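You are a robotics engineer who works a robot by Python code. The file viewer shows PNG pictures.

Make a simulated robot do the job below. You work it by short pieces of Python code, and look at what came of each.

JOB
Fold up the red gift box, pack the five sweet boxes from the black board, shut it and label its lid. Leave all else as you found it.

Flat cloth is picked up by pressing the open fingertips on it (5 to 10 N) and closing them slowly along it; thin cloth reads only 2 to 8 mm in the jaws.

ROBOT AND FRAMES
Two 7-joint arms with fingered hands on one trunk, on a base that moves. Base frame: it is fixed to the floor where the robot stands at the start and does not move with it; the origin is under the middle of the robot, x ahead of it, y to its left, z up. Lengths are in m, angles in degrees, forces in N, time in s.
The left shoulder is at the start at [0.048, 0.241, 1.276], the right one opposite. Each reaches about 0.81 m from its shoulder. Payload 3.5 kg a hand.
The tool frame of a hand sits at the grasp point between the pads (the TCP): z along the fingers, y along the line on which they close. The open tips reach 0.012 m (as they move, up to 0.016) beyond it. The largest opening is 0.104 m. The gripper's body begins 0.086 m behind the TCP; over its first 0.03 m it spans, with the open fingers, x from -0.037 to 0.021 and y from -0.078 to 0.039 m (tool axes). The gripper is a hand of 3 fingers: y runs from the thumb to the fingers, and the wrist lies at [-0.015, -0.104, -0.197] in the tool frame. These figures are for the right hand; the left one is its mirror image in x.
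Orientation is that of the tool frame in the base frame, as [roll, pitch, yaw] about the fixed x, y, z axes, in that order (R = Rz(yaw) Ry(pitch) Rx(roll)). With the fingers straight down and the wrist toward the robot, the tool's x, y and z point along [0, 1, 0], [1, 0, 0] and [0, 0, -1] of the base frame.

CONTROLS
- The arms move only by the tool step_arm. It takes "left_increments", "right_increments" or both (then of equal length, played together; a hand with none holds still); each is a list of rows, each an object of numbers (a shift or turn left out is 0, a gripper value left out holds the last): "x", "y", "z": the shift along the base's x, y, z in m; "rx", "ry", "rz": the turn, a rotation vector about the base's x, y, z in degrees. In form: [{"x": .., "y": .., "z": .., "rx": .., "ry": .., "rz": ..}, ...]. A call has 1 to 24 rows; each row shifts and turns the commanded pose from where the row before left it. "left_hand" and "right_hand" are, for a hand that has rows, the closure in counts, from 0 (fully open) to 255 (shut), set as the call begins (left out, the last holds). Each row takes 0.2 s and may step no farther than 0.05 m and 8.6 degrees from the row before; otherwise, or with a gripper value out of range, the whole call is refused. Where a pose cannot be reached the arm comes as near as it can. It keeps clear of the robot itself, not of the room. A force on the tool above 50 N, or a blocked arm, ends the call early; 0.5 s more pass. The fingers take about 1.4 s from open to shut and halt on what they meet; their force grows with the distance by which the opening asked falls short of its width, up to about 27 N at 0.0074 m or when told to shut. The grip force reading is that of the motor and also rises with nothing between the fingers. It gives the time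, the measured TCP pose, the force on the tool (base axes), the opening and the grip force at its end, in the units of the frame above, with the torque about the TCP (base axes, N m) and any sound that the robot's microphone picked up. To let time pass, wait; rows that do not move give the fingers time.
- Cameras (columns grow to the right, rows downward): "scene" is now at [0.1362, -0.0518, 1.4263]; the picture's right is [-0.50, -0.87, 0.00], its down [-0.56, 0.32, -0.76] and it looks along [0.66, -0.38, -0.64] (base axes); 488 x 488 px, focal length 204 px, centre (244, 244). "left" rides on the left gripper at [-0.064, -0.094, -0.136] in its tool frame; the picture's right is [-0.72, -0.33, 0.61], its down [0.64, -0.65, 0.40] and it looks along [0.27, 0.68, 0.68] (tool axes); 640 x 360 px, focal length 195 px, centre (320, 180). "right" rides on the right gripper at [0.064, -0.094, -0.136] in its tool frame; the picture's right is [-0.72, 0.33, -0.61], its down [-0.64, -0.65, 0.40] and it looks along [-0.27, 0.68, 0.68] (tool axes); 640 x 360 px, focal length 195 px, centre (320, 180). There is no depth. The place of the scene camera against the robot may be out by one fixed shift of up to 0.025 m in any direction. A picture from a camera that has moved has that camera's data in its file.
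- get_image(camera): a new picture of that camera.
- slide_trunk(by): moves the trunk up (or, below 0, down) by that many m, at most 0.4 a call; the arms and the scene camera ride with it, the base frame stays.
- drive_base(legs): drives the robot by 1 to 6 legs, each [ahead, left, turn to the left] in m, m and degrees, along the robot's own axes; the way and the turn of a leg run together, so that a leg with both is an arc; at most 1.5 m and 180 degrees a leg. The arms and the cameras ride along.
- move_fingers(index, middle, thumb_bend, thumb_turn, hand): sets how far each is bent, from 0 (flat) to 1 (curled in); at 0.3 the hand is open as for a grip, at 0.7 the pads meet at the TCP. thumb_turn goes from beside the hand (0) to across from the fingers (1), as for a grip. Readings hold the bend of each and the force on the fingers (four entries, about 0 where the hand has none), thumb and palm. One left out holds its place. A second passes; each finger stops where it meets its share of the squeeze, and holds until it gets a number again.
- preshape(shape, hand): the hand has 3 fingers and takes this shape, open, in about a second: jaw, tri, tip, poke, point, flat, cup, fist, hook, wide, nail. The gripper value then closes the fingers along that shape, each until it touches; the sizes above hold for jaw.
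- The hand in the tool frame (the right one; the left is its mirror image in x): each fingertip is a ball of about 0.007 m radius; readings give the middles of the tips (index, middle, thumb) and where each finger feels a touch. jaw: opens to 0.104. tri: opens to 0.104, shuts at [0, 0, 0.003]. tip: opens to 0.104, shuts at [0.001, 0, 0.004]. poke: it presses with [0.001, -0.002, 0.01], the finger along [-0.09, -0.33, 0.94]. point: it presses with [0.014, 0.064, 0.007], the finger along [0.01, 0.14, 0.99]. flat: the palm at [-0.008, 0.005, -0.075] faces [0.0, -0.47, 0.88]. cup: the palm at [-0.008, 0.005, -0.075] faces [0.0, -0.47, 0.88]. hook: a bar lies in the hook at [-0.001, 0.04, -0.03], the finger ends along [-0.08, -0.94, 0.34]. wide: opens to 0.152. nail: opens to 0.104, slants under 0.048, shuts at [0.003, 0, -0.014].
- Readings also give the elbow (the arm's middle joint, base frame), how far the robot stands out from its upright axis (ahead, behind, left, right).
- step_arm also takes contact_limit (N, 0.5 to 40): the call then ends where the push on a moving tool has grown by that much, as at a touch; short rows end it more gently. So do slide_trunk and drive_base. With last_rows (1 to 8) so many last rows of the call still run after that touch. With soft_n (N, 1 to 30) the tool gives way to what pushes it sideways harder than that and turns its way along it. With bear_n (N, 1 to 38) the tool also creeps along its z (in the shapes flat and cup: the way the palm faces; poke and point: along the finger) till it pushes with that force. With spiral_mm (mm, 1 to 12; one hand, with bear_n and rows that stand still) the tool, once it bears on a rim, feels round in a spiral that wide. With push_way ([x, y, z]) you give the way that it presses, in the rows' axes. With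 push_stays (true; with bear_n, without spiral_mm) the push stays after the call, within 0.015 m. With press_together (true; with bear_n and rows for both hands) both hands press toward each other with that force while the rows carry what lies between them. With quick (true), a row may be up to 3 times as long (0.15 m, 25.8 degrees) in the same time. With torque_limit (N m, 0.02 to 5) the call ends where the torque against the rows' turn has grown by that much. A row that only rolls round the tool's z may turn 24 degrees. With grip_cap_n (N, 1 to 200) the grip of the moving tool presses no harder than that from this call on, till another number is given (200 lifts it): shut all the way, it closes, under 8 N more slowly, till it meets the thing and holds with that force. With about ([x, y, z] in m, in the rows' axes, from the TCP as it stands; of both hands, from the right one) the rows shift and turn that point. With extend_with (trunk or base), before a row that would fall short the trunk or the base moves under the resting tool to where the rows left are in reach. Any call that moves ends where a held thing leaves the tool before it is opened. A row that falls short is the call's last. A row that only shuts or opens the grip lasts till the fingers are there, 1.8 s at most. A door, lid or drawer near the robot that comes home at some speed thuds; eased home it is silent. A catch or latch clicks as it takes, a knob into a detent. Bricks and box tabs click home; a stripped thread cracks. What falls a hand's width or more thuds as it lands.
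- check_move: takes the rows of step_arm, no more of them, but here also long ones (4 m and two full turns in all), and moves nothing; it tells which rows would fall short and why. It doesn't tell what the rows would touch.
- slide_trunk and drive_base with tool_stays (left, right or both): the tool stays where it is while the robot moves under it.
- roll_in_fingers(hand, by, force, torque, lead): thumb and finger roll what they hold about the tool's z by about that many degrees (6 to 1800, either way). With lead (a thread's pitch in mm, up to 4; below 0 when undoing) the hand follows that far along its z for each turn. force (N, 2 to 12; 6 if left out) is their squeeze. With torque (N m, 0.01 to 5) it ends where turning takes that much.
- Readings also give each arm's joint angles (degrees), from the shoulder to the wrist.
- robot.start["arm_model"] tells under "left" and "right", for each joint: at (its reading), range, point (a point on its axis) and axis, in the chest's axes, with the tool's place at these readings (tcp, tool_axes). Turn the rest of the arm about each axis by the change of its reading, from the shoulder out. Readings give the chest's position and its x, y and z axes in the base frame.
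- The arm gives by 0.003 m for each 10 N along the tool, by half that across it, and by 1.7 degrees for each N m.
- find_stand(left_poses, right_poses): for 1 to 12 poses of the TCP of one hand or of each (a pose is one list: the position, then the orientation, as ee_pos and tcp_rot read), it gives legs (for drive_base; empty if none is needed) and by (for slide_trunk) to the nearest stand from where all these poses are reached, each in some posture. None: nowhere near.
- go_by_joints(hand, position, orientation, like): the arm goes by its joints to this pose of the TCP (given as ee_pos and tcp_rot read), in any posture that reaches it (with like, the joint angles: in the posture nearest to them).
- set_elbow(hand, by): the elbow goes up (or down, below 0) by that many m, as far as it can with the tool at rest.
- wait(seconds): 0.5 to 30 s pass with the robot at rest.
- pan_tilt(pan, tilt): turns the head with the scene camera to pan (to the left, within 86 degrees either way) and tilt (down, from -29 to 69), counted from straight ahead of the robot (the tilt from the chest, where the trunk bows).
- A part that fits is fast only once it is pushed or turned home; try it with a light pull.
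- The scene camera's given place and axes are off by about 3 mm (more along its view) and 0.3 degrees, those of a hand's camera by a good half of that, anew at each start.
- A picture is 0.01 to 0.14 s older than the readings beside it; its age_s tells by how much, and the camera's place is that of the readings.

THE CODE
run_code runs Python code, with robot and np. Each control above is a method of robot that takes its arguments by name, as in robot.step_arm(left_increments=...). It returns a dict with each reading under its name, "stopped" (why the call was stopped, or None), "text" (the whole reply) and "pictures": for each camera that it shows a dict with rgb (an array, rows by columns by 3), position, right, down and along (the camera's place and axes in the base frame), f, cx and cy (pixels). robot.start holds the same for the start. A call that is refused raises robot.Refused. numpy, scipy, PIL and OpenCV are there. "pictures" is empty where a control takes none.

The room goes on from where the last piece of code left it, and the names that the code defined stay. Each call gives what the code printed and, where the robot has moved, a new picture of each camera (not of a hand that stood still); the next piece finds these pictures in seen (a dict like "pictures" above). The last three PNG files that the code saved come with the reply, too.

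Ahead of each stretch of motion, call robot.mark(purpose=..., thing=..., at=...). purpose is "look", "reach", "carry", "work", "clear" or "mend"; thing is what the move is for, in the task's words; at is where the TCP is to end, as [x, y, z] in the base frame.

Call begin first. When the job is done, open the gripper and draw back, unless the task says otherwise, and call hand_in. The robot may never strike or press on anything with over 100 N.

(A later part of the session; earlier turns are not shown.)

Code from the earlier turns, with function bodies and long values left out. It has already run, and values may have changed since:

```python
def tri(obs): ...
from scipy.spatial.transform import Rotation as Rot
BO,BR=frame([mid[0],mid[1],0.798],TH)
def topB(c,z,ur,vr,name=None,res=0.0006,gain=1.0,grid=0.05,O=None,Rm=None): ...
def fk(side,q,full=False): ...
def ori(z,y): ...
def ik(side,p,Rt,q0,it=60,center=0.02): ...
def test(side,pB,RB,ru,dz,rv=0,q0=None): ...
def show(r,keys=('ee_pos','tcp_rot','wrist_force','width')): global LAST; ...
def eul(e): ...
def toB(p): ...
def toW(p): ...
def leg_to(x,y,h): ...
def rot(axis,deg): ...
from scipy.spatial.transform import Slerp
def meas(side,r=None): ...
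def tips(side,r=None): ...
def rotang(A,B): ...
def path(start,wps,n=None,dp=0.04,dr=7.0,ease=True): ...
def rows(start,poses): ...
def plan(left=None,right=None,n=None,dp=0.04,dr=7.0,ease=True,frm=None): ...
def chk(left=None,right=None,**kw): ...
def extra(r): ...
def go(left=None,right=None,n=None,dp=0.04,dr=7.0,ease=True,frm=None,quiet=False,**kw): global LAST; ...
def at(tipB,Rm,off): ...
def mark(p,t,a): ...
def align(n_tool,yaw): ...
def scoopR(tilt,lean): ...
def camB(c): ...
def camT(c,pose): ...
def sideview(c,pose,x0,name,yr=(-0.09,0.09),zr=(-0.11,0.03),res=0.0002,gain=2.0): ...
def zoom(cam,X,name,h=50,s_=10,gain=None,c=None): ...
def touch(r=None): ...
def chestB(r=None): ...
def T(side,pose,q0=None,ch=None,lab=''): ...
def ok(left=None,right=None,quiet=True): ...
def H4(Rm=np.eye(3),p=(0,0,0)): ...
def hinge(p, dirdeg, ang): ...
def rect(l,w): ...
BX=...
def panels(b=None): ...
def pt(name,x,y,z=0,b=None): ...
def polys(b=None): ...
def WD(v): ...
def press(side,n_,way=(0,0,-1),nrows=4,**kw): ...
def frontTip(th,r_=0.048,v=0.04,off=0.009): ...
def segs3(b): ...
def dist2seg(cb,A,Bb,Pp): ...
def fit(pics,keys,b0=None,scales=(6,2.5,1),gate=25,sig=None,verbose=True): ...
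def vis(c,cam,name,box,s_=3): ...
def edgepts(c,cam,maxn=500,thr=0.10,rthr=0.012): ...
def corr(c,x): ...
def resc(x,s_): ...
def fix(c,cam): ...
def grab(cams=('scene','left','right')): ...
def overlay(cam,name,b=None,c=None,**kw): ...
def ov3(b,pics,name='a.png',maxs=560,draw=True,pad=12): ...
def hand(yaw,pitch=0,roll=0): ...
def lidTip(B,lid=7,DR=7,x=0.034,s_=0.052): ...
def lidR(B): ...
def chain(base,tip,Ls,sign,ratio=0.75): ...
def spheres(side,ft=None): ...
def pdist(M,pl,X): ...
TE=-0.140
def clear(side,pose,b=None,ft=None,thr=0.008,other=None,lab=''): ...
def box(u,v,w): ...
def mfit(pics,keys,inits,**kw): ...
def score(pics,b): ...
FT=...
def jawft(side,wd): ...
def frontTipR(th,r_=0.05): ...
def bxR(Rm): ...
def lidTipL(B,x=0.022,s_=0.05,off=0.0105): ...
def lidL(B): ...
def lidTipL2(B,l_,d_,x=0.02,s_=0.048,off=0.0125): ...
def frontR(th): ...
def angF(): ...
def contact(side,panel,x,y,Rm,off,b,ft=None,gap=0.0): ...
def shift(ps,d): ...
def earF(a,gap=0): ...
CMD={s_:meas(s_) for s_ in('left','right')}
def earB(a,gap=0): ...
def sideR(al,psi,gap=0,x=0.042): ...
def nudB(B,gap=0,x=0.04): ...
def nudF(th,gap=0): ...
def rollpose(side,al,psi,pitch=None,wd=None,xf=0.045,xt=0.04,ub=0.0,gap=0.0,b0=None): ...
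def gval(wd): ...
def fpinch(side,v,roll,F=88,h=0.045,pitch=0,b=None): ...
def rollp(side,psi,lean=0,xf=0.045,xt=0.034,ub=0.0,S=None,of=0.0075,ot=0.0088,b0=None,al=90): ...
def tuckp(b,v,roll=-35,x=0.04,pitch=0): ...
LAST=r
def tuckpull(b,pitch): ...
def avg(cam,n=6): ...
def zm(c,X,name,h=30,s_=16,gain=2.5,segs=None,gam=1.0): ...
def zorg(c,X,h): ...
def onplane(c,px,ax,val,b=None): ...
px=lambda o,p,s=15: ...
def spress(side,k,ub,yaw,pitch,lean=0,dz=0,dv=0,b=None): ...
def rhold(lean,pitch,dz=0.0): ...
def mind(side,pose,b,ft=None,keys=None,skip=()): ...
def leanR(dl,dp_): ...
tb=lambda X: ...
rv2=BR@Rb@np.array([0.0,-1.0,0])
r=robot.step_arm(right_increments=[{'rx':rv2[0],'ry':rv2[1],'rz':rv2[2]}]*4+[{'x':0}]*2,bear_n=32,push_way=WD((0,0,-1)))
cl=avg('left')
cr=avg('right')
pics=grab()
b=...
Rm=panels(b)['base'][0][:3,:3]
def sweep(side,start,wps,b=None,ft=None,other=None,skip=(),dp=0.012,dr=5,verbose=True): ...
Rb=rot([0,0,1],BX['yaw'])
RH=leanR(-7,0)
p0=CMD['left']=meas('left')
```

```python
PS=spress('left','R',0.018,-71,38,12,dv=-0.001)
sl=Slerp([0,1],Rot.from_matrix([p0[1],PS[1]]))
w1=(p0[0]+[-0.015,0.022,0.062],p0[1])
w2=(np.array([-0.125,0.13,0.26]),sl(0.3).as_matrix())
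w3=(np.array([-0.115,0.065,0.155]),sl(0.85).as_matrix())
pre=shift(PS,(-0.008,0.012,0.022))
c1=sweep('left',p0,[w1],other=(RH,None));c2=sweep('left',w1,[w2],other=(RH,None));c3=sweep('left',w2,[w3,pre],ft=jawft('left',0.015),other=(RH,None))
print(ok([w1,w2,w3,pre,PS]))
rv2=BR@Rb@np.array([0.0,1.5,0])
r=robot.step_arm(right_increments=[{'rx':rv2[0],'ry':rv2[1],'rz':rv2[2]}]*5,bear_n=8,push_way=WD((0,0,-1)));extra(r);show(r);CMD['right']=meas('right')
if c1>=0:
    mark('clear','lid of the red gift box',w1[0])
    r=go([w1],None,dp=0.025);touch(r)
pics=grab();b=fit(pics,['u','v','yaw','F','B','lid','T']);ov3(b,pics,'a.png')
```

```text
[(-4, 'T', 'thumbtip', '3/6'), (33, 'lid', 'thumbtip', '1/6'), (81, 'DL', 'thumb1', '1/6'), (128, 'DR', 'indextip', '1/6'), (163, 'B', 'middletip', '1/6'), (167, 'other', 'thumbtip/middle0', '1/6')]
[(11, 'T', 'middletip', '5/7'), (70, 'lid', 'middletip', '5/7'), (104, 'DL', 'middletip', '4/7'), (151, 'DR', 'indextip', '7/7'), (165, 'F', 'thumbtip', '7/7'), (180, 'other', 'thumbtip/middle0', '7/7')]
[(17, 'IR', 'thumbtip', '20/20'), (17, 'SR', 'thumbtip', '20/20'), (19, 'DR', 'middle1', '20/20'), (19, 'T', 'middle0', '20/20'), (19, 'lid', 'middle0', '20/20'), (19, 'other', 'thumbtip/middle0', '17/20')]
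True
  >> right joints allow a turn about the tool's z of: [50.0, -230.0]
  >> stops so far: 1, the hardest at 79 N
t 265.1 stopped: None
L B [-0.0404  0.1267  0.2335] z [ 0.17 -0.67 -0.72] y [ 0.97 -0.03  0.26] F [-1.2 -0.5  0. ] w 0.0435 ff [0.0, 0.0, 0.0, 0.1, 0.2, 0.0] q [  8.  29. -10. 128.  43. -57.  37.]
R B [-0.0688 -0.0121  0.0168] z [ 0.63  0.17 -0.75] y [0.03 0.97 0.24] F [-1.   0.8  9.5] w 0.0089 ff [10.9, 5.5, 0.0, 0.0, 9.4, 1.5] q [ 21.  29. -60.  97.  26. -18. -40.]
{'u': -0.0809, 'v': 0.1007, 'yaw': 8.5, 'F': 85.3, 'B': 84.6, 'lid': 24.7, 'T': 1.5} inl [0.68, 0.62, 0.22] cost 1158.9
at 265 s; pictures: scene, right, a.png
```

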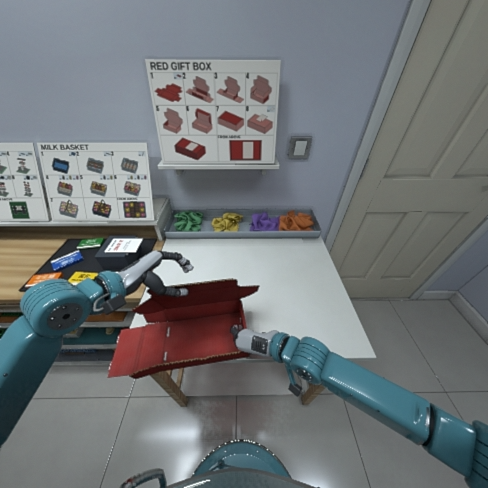

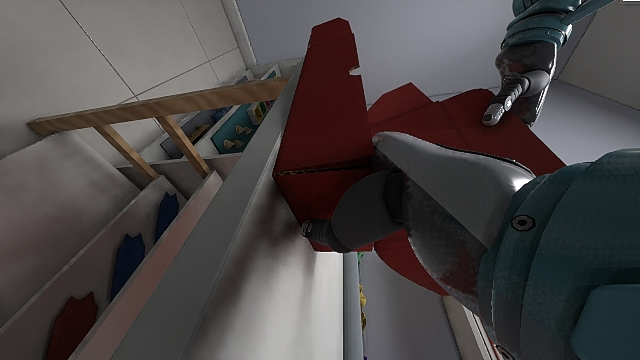

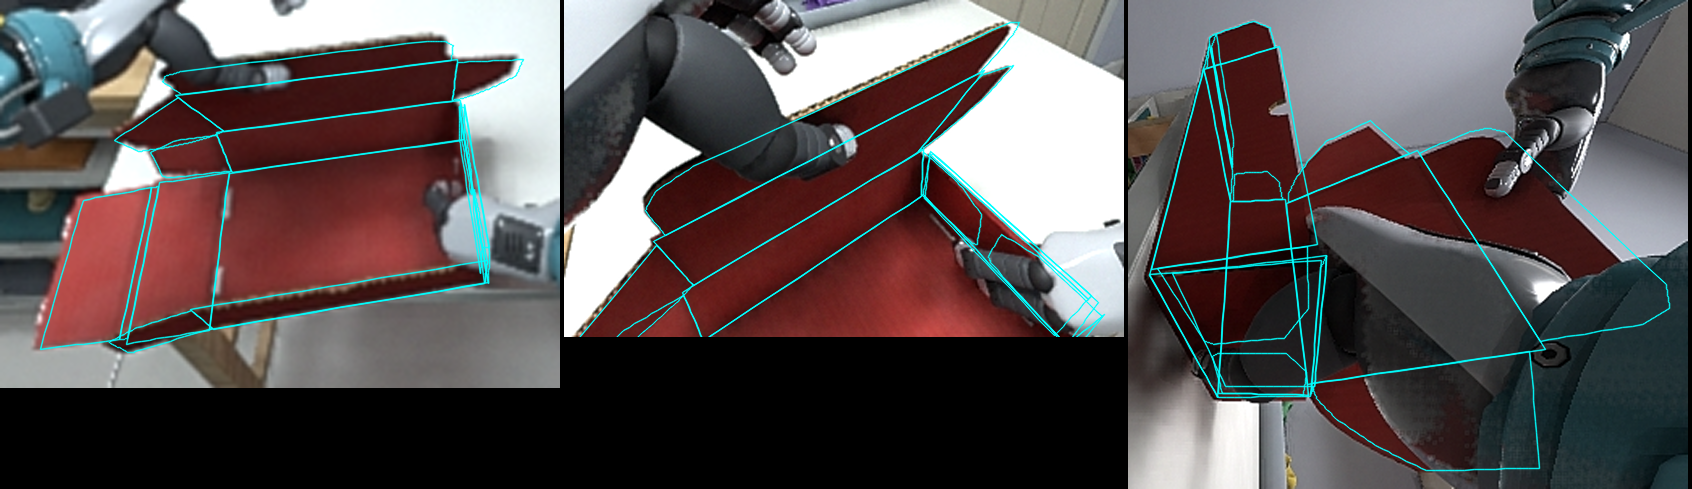

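```python
BX.update(b);RH=meas('right')
PS=spress('left','R',0.018,-71,38,12,dv=-0.001);pre=shift(PS,(-0.008,0.012,0.022))
w0=(p0[0]+[-0.013,0.002,0.01],p0[1])
w1=(p0[0]+[-0.035,0.02,0.064],p0[1])
w2=(np.array([-0.135,0.125,0.27]),sl(0.3).as_matrix())
c1=sweep('left',w0,[w1],other=(RH,None));c2=sweep('left',w1,[w2],other=(RH,None));c3=sweep('left',w2,[w3,pre],ft=jawft('left',0.015),other=(RH,None))
if c1>=2 and c2>=10 and ok([w0,w1,w2,w3,pre]):
    mark('clear','lid of the red gift box',w2[0])
    r=go([w0,w1,w2],None,dp=0.025);touch(r)
pics=grab();b=fit(pics,['u','v','yaw','F','B','lid','T']);ov3(b,pics,'a.png')
```

```text
[(4, 'T', 'thumbtip', '1/6'), (46, 'lid', 'thumbtip', '1/6'), (89, 'DL', 'thumb2', '1/6'), (133, 'DR', 'indextip', '1/6'), (173, 'B', 'middletip', '1/6'), (174, 'other', 'thumbtip/middle0', '1/6')]
[(22, 'T', 'middletip', '4/6'), (81, 'lid', 'middletip', '4/6'), (111, 'DL', 'middletip', '2/6'), (156, 'DR', 'indextip', '6/6'), (175, 'F', 'thumbtip', '6/6'), (188, 'other', 'thumbtip/middle0', '6/6')]
[(16, 'T', 'middle0', '20/20'), (16, 'lid', 'middle0', '20/20'), (17, 'DR', 'middle1', '20/20'), (17, 'IR', 'thumbtip', '20/20'), (17, 'SR', 'thumbtip', '20/20'), (22, 'other', 'thumbtip/middle0', '17/20')]
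['left hand would fall short: row 3, 4 (row 3: joint 4 at its end (1 is at the shoulder); short by 0.019 m and 5.0 degrees; another posture of the arm reaches the last pose; with extend_with the robot looks for a place from which the rows are in reach)', 'left fingertips at the last pose, as now bent (base frame): [[0.516, -0.398, 0.925], [0.53, -0.388, 0.927], [0.503, -0.353, 0.888]]']
{'u': -0.0809, 'v': 0.1012, 'yaw': 8.4, 'F': 83.8, 'B': 81.5, 'lid': 29.1, 'T': 0.3} inl [0.72, 0.4, 0.21] cost 1265.1
at 265 s; pictures: scene, a.png
```

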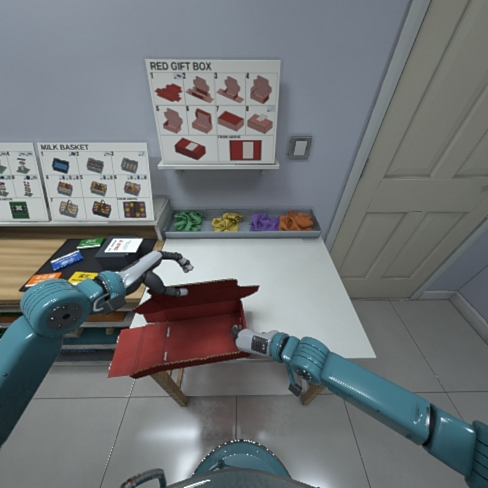

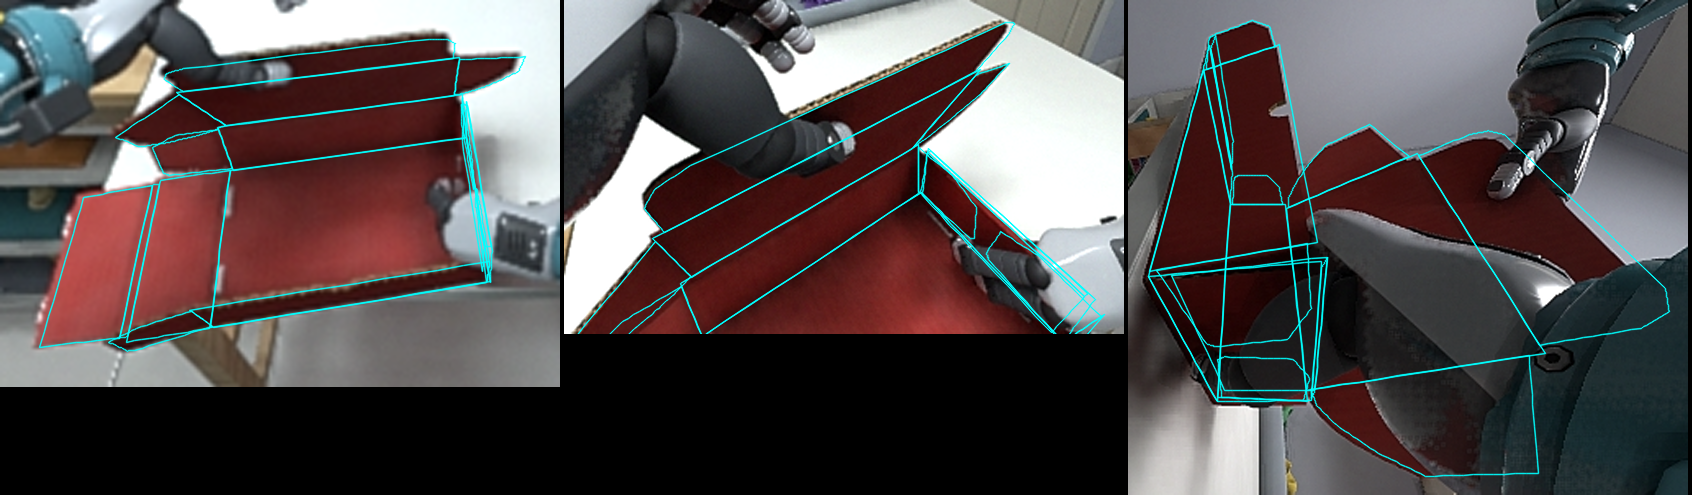

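```python
w1=(p0[0]+[-0.033,0.008,0.064],sl(0.15).as_matrix())
w2=(np.array([-0.115,0.085,0.28]),sl(0.6).as_matrix())
w3=(np.array([-0.115,0.04,0.16]),sl(0.95).as_matrix())
c1=sweep('left',w0,[w1],other=(RH,None));c2=sweep('left',w1,[w2],other=(RH,None));c3=sweep('left',w2,[w3,pre],ft=jawft('left',0.015),other=(RH,None))
if c1>=2 and c2>=10 and ok([w0,w1,w2,w3,pre]):
    mark('clear','lid of the red gift box',w2[0])
    r=go([w0,w1,w2],None,dp=0.025);touch(r)
pics=grab();b=fit(pics,['u','v','yaw','F','B','lid','T']);ov3(b,pics,'a.png')
```

```text
[(4, 'T', 'thumbtip', '1/5'), (47, 'lid', 'thumbtip', '1/5'), (90, 'DL', 'thumb2', '1/5'), (132, 'DR', 'indextip', '1/5'), (174, 'other', 'thumbtip/middle0', '1/5'), (175, 'B', 'middletip', '1/5')]
[(31, 'T', 'thumbtip', '1/7'), (88, 'lid', 'thumbtip', '2/7'), (118, 'DL', 'thumbtip', '1/7'), (130, 'DR', 'middletip', '7/7'), (170, 'other', 'thumbtip/middle0', '7/7'), (182, 'F', 'thumbtip', '7/7')]
[(16, 'T', 'middle0', '19/19'), (16, 'lid', 'middle0', '19/19'), (17, 'DR', 'middle1', '19/19'), (17, 'IR', 'thumbtip', '19/19'), (17, 'SR', 'thumbtip', '19/19'), (20, 'other', 'thumbtip/middle0', '16/19')]
  >> left joints allow a turn about the tool's z of: [250.0, 0.0]
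  >> stops so far: 1, the hardest at 79 N
left err mm [0.1 0.7 0. ] deg 0.3
t 267.4 stopped: None
L B [-0.1149  0.0857  0.28  ] z [ 0.32 -0.56 -0.76] y [ 0.62 -0.48  0.62] F [-0.7  0.6  0.1] w 0.0435 ff [0.1, 0.0, 0.1, 0.1, 0.0, 0.1] q [  4.  40. -16. 143.  48. -43.   8.]
R B [-0.0688 -0.0121  0.0168] z [ 0.63  0.17 -0.76] y [0.03 0.97 0.24] F [-2.4 -0.   8.7] w 0.0088 ff [11.2, 5.0, 0.1, 0.1, 9.7, 1.5] q [ 21.  29. -60.  97.  26. -18. -40.]
['right_touch: [[0.0057, 0.0065, 0.0068], [-0.0141, 0.0076, 0.0037], [-0.0014, -0.0048, 0.0019]]']
{'u': -0.0802, 'v': 0.1016, 'yaw': 8.5, 'F': 83.8, 'B': 77.1, 'lid': 34.9, 'T': -1.7} inl [0.7, 0.38, 0.38] cost 1206.8
at 267 s; pictures: scene, left, a.png
```

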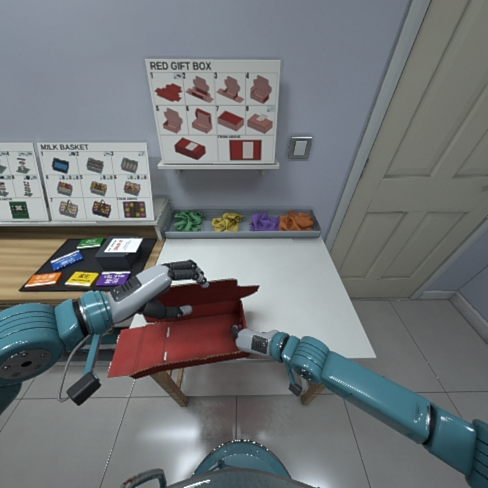

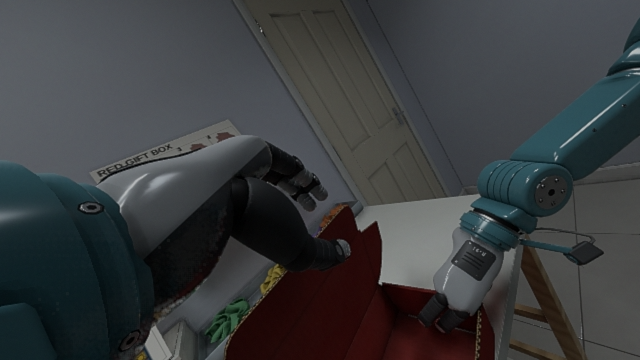

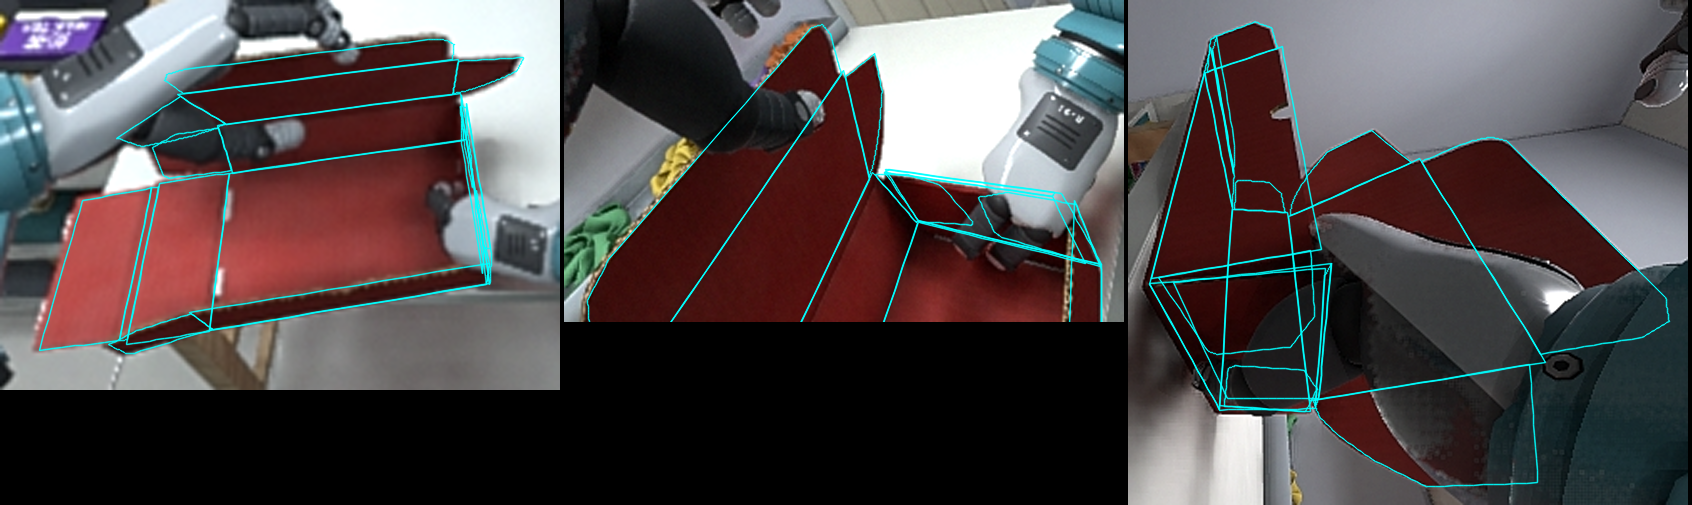

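```python
b=fit(pics,['u','v','yaw','F','lid','T'],dict(BX,B=83,lid=27));BX.update(b)
PS=spress('left','R',0.016,-71,38,12,dv=-0.001);pre=shift(PS,(-0.006,0.008,0.018))
c3=sweep('left',CMD['left'],[w3,pre],ft=jawft('left',0.01),other=(RH,None));c4=sweep('left',CMD['left'],[w3],other=(RH,None))
if c3>=8 and c4>=8 and ok([w3,pre]):
    mark('reach','top of the right side wall',PS[0])
    r=go([w3,pre],None,dp=0.025,left_hand=252);touch(r)
pics=grab();b=fit(pics,['u','v','yaw','F','B','lid']);ov3(b,pics,'a.png')
cl=avg('left');zm(cl,box(0.02,-0.112,0.05),'b.png',h=70,s_=7,gain=3,gam=0.7)
```

```text
{'u': -0.0793, 'v': 0.1016, 'yaw': 8.7, 'F': 83.0, 'lid': 27.5, 'T': 1.3} inl [0.75, 0.4, 0.21] cost 1271.9
[(13, 'IR', 'thumbtip', '19/19'), (13, 'SR', 'thumbtip', '19/19'), (17, 'T', 'middle0', '19/19'), (17, 'lid', 'middle0', '19/19'), (18, 'DR', 'middle0', '19/19'), (19, 'OR', 'thumbtip', '19/19')]
[(18, 'T', 'middle2', '4/11'), (47, 'lid', 'middletip', '8/11'), (48, 'other', 'thumbtip/middle0', '11/11'), (61, 'DR', 'middle2', '11/11'), (65, 'F', 'thumbtip', '11/11'), (89, 'DL', 'wrist', '11/11')]
  >> left joints allow a turn about the tool's z of: [0.0, 0.0]
  >> stops so far: 1, the hardest at 79 N
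left err mm [ 0.5 -0.3  1.7] deg 0.2
t 269.9 stopped: None
L B [-0.0499 -0.0092  0.1095] z [ 0.44 -0.52 -0.73] y [ 0.23 -0.72  0.66] F [-0.2  0.2 -0.4] w 0.0 ff [0.1, 0.1, 0.0, 0.0, 0.0, 0.0] q [ 36.  37. -72. 100.  66.   1. -35.]
R B [-0.0689 -0.012   0.0168] z [ 0.63  0.17 -0.76] y [0.03 0.97 0.25] F [-0.1  0.   8.7] w 0.0088 ff [11.5, 4.7, 0.0, 0.0, 9.6, 1.3] q [ 21.  29. -60.  97.  26. -18. -40.]
['right_touch: [[0.0066, 0.0063, 0.0073], [-0.0127, 0.0079, 0.0039], [-0.0026, -0.0047, 0.0024]]']
{'u': -0.0798, 'v': 0.1055, 'yaw': 9.0, 'F': 83.2, 'B': 74.1, 'lid': 38.0} inl [0.64, 0.29, 0.18] cost 1441.2
at 270 s; pictures: scene, left, a.png, b.png
```

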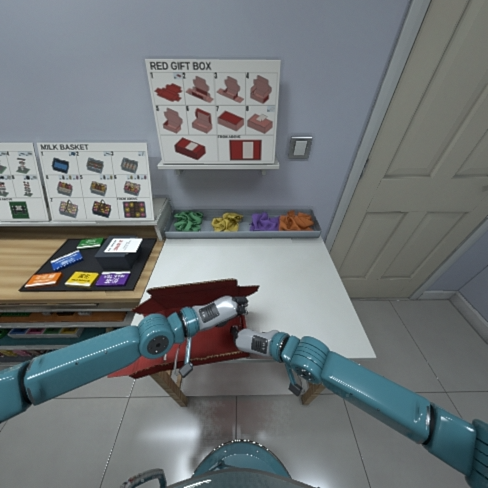

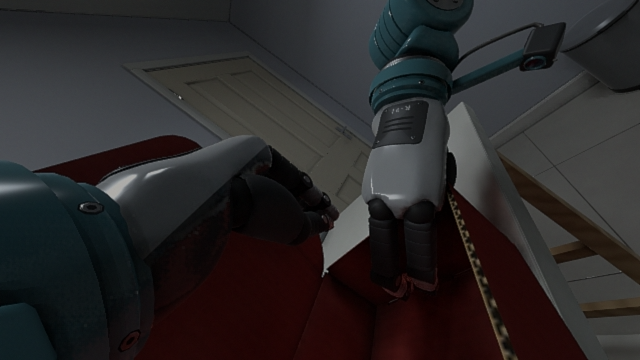

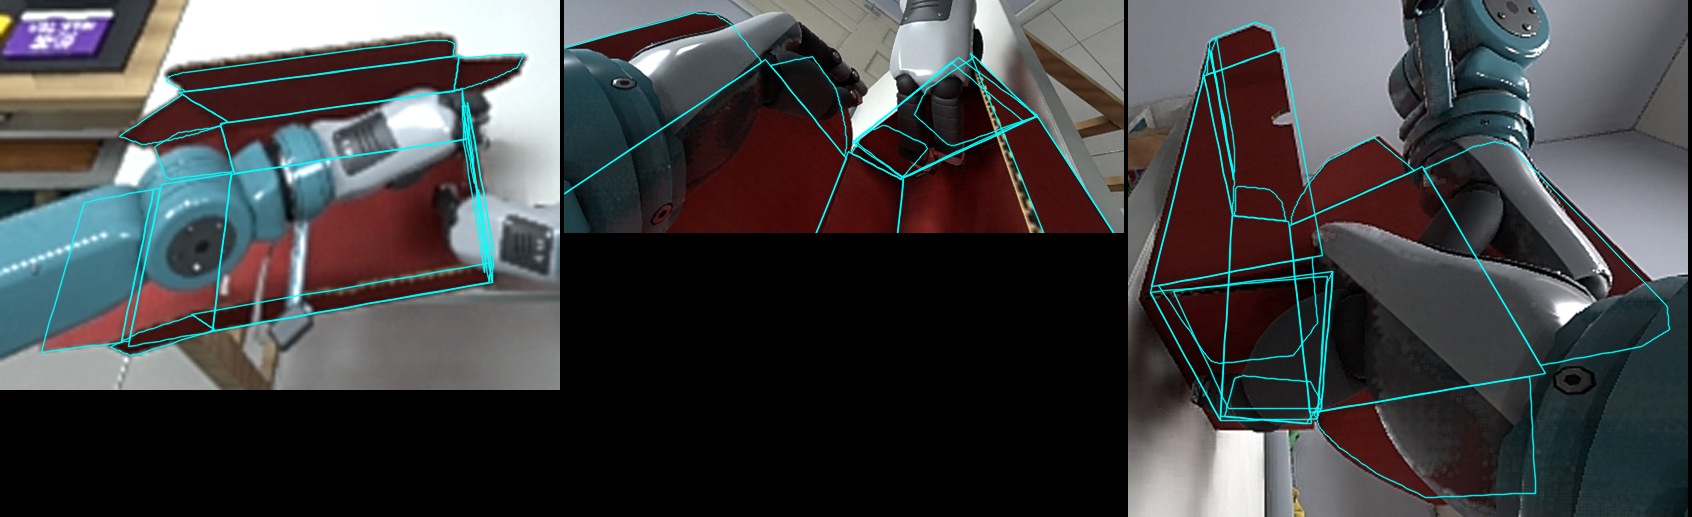

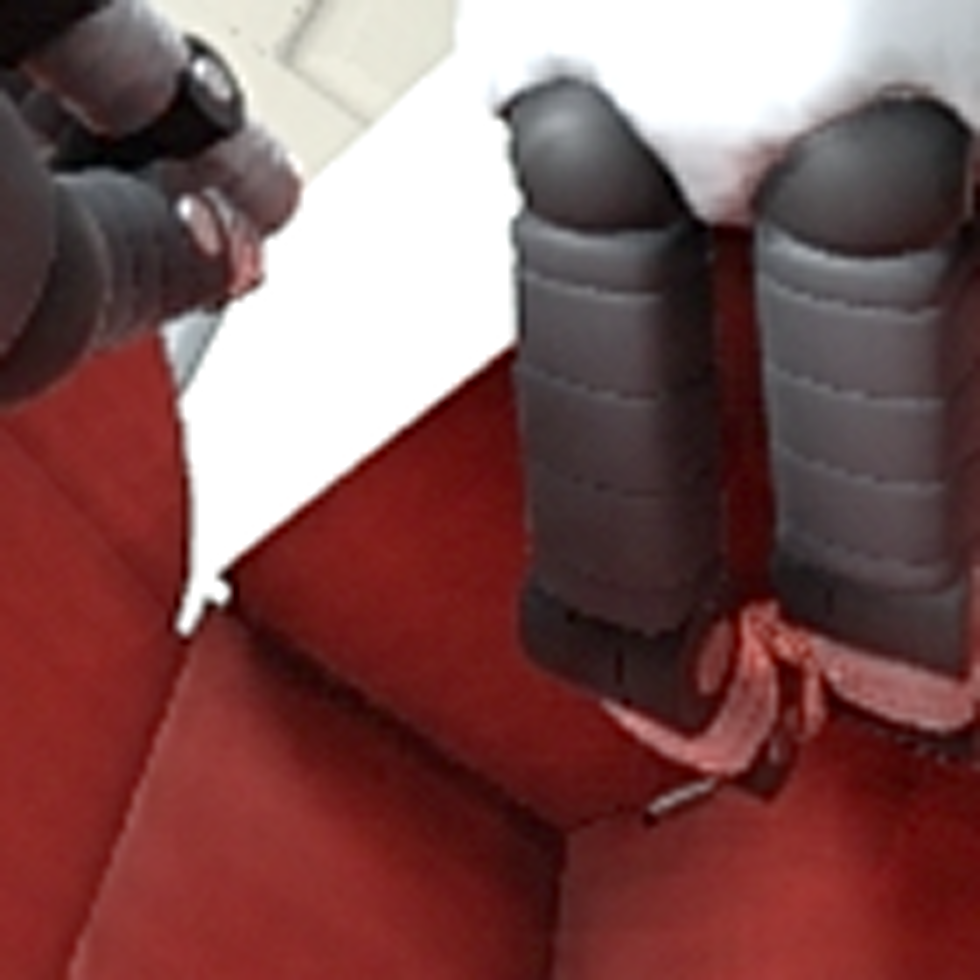

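```python
BX.update(yaw=8.6)
Mi=np.linalg.inv(panels(BX)['base'][0]);m=meas('right')
tc=np.array(eval(touch.__globals__['LAST']['text'].split('right_touch: ')[1].split('\n')[0]));print(tb(m[0]+tc@m[1].T),tb(tips('right')))
tt=tb(tips('right'));vmid=(tt[1,1]+tt[2,1])/2;print('wall middle',vmid, tb(tips('left')))
dv=(-vmid/1000-0.003)-0.1125;print(dv)
PS=spress('left','R',0.016,-71,38,12,dv=dv)
mark('work','top of the right side wall',PS[0])
r=go([shift(PS,(0,0,0.007)),shift(PS,(0,0,-0.008))],None,dp=0.005,ease=False,contact_limit=3);touch(r)
print(tb(tips('left')))
cl=avg('left');zm(cl,box(0.02,-0.112,0.05),'b.png',h=60,s_=8,gain=3,gam=0.7)
```

```text
[[  -5.7 -105.4    5.1]
 [   6.6 -109.8   19.8]
 [  -4.1 -118.9   11.7]] [[  -8.2 -105.1    9.8]
 [   6.6 -104.8   19.9]
 [  -4.4 -124.6   11.7]]
wall middle -114.69999999999999 [[   7.7 -119.7  102.7]
 [  23.5 -115.1  107.5]
 [  14.1 -113.7  104.4]]
-0.0008000000000000229
  >> left joints allow a turn about the tool's z of: [260.0, -10.0]
  >> stops so far: 1, the hardest at 79 N
left err mm [ 1.  -2.1 -1.1] deg 0.2
t 271.5 stopped: None
L B [-0.0436 -0.0193  0.0807] z [ 0.44 -0.52 -0.73] y [ 0.23 -0.72  0.66] F [-0.8  0.6 -1.1] w 0.0 ff [0.1, 0.0, 0.0, 0.1, 0.0, 0.1] q [ 44.  34. -85.  92.  70.  10. -34.]
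R B [-0.0689 -0.012   0.0168] z [ 0.63  0.17 -0.76] y [0.03 0.97 0.25] F [-1.2  0.9  9.3] w 0.0085 ff [11.6, 4.8, 0.0, 0.0, 9.6, 1.4] q [ 21.  29. -60.  97.  26. -18. -40.]
['right_touch: [[0.0061, 0.0057, 0.0075], [-0.0127, 0.008, 0.0044], [-0.0033, -0.0036, 0.0019]]']
[[  13.7 -130.9   73.6]
 [  28.2 -126.1   78.7]
 [  18.5 -124.5   75.7]]
at 272 s; pictures: scene, left, b.png
```

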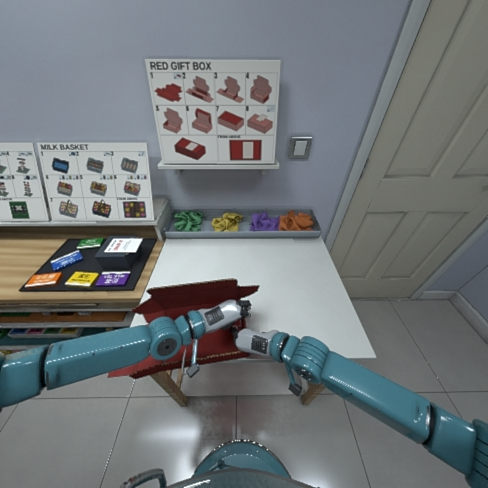

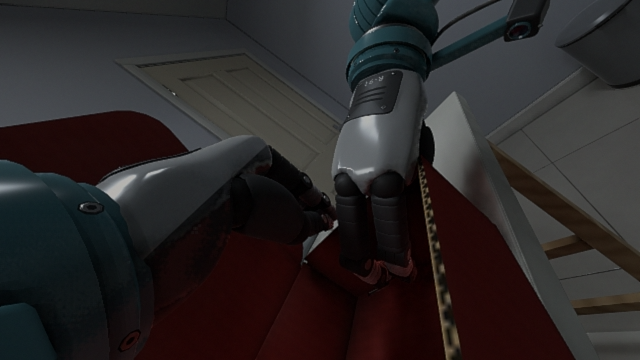

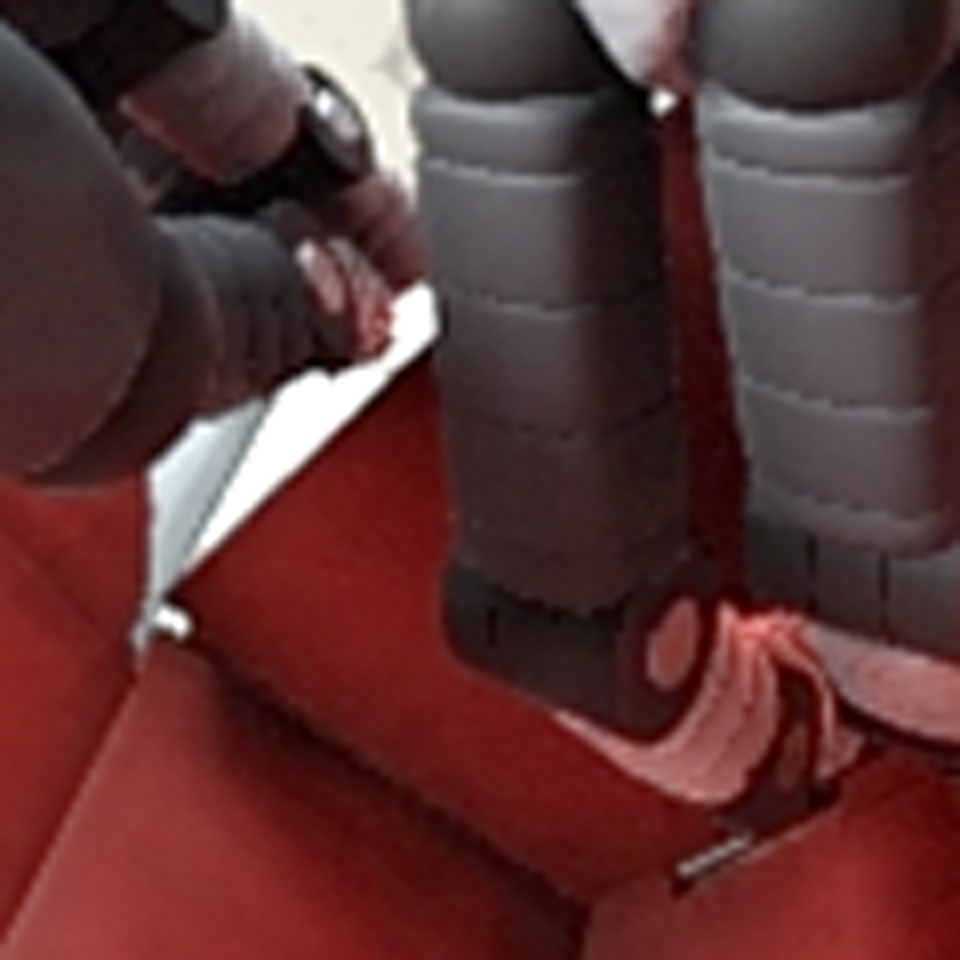

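```python
ps=shift(CMD['left'],Rb@np.array([0,0.005,-0.007]))
r=go([ps],None,dp=0.004,ease=False,contact_limit=3,quiet=True);show(r);touch(r);print(tb(tips('left')))
r=robot.step_arm(left_increments=[{'x':0}]*6,bear_n=26,push_way=WD((0,0,-1)));extra(r);show(r);touch(r);CMD['left']=meas('left')
print(tb(tips('left')))
cl=avg('left');zm(cl,box(0.02,-0.112,0.05),'b.png',h=60,s_=8,gain=3,gam=0.7)
```

```text
>> left joints allow a turn about the tool's z of: [260.0, -10.0]
  >> stops so far: 1, the hardest at 79 N
  >> stopped in row 3 (left hand): the force on the tool changed by as much as was asked; the commanded pose now lies on the row's line, as far along as the tool got
t 272.8 stopped: stopped in row 3 (left hand): the force on the tool changed by as much as was asked; the commanded pose now lies on the row's line, as far along as the tool got
L B [-0.0441 -0.0146  0.079 ] z [ 0.44 -0.52 -0.73] y [ 0.23 -0.72  0.66] F [-0.8 -1.5  0.4] w 0.0 ff [0.0, 0.1, 0.0, 0.0, 0.1, 0.1] q [ 45.  34. -86.  92.  69.  11. -33.]
R B [-0.0691 -0.0118  0.017 ] z [ 0.63  0.17 -0.76] y [0.03 0.97 0.25] F [1.  0.1 2.2] w 0.0089 ff [6.3, 4.5, 0.1, 0.0, 9.7, 1.0] q [ 21.  29. -60.  97.  26. -18. -40.]
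['right_touch: [[0.005, 0.0041, 0.0026], [-0.013, 0.008, 0.0042], [-0.0025, -0.0056, 0.0016]]']
[[  12.8 -127.2   73.1]
 [  27.7 -122.    77.8]
 [  18.3 -120.3   75.2]]
  >> left joints allow a turn about the tool's z of: [250.0, -20.0]
  >> stops so far: 1, the hardest at 79 N
t 274.5 stopped: None
L B [-0.0428 -0.0163  0.0711] z [ 0.45 -0.53 -0.72] y [ 0.23 -0.71  0.67] F [-2.7  0.3 22.4] w 0.0 ff [0.0, 0.0, 0.1, 0.0, 0.1, 0.0] q [ 46.  33. -89.  89.  67.  15. -29.]
R B [-0.0698 -0.0133  0.0174] z [ 0.63  0.17 -0.75] y [0.03 0.97 0.24] F [ 1.1  0.4 -0.2] w 0.0081 ff [6.8, 3.5, 0.0, 0.0, 9.3, 0.2] q [ 21.  29. -60.  97.  26. -18. -40.]
['right_touch: [[0.0059, 0.005, 0.0059], [-0.0118, 0.0074, 0.004], [-0.0026, -0.0049, 0.003]]']
[[  13.9 -126.4   64.3]
 [  31.7 -126.2   71.9]
 [  19.8 -125.4   71.6]]
at 275 s; pictures: scene, left, b.png
```

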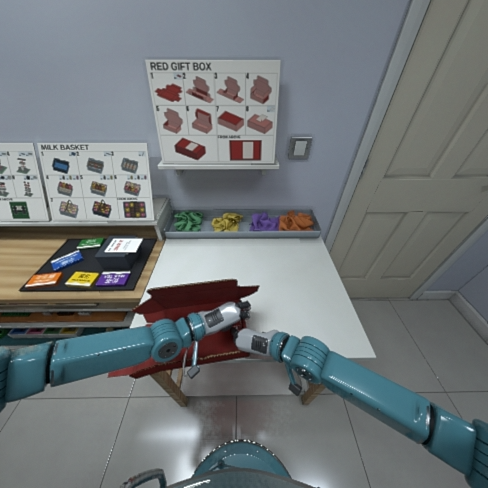

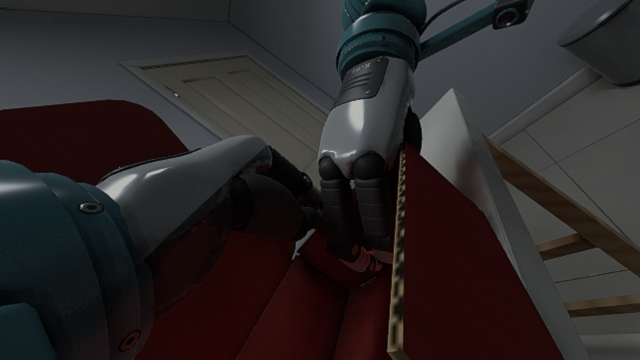

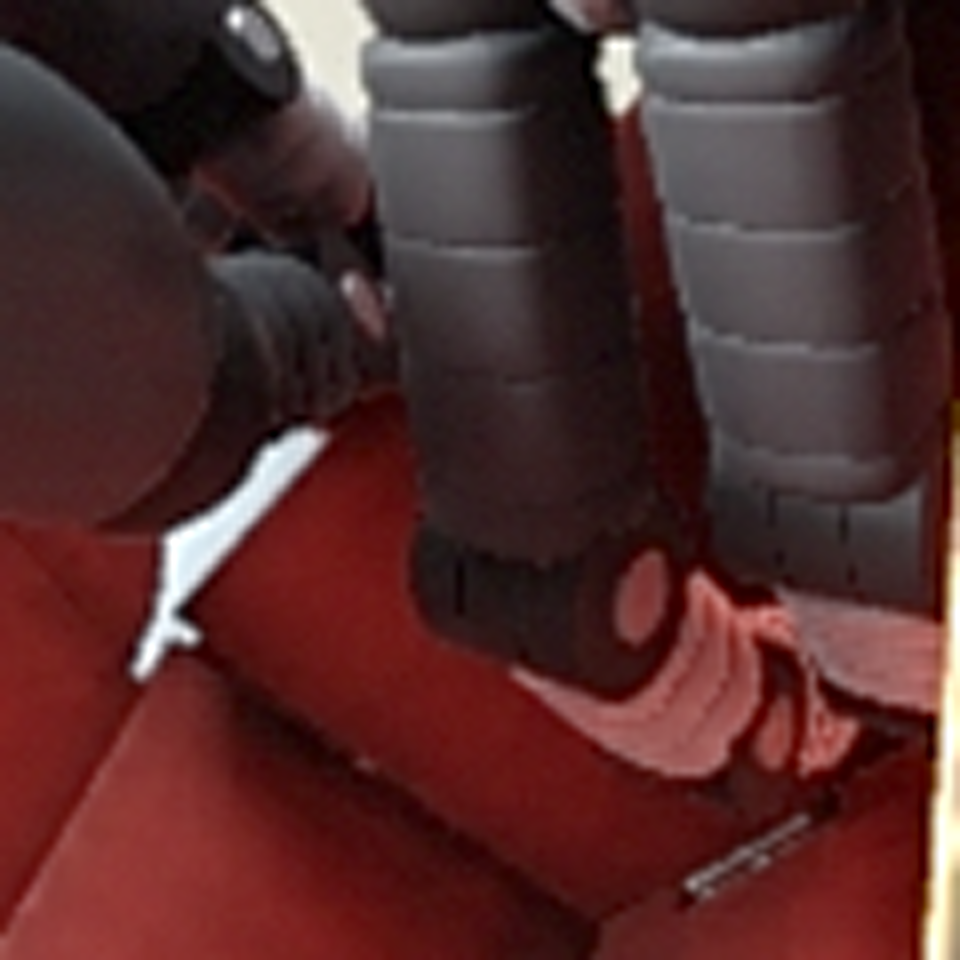

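```python
print('\n'.join(l for l in LAST['text'].split('\n') if l.startswith('left')))
Rm=panels(BX)['base'][0][:3,:3];tq=Rm.T@BR.T@np.array(r['left_wrist_torque']);F=Rm.T@BR.T@np.array(r['left_mean force']);print(tq,F)
m=meas('left');print(tb(m[0]),'line',tb(m[0])+1000*np.cross(F,tq)/(F@F),'cam',tb(camB(cl)['position']))
pics=grab();b=fit(pics,['u','v','yaw','F','lid']);ov3(b,pics,'a.png');ov3(b,pics,'c.png',draw=False)
```

```text
left_ee_pos: [0.5215, -0.3822, 0.8691]
left_tcp_rot: [137.2, -11.5, 34.0]
left_wrist_force: [-2.7, 0.0, 22.4]
left_mean force: [-1.72, -0.96, 16.31]
left_wrist_torque: [0.17, 0.09, -0.02]
left_width: 0.0
left_finger_force: 26.9
left_shape: jaw
left_bend: [0.71, 0.7, 0.72, 1.0]
left_finger forces: [0.0, 0.0, 0.1, 0.0, 0.1, 0.0]
left_fingertips: [[-0.0062, 0.0006, 0.0032], [0.0118, 0.0076, 0.0041], [0.001, 0.0054, -0.0006]]
left_joint angles: [46.1, 33.3, -89.3, 88.7, 66.6, 15.4, -29.3]
left_elbow: [0.2601, -0.0107, 1.0746]
left joints allow a turn about the tool's z of: [250.0, -20.0]
[ 0.1872  0.0444 -0.02  ] [-1.906  -0.4971 16.31  ]
[  18.4 -122.1   67.4] line [  15.7534 -110.9312   67.4311] cam [-101.5    8.4   85.1]
{'u': -0.0791, 'v': 0.1017, 'yaw': 8.9, 'F': 82.0, 'lid': 24.9} inl [0.66, 0.28, 0.32] cost 1411.2
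at 275 s; pictures: a.png, c.png
```

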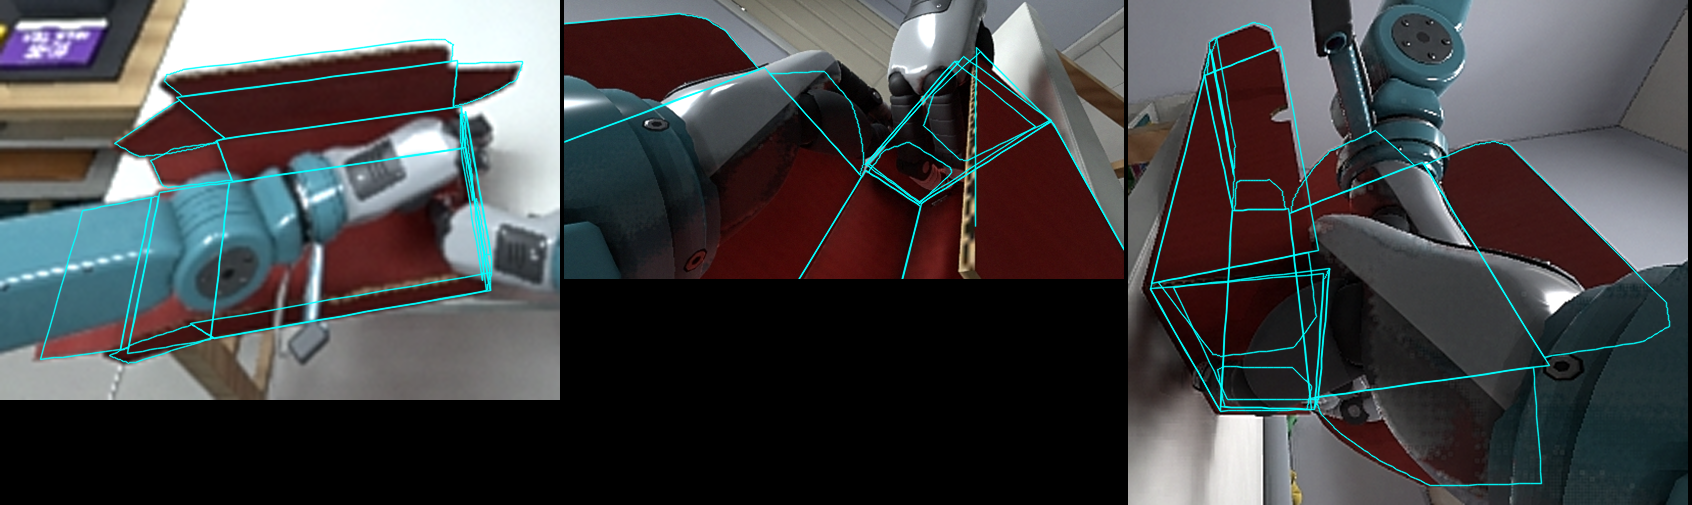

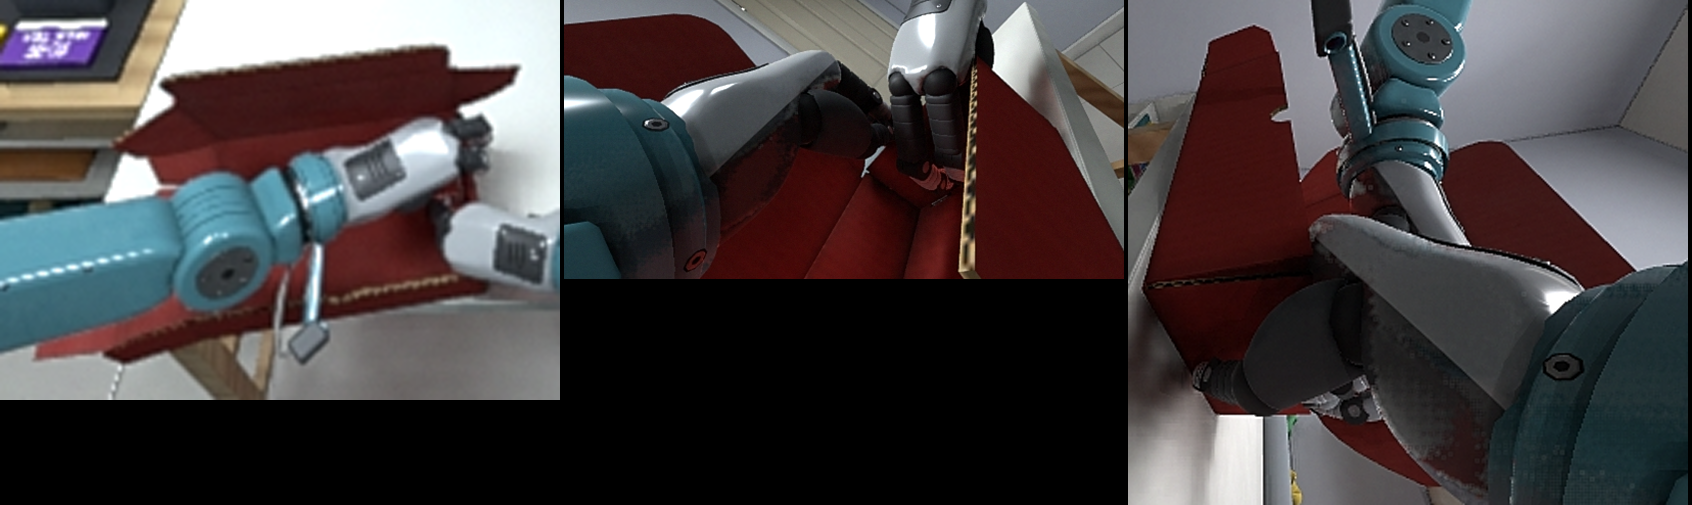

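```python
cl=avg('left',10)
X=box(0.05,-0.112,0.005);zm(cl,X,'a.png',h=24,s_=20,gain=4,gam=0.7);oa=zorg(cl,X,24)
X=box(0.06,-0.112,0.065);zm(cl,X,'b.png',h=24,s_=20,gain=3,gam=0.7);ob=zorg(cl,X,24)
print(oa,ob)
```

```text
[332 255] [277 222]
at 275 s; pictures: a.png, b.png
```

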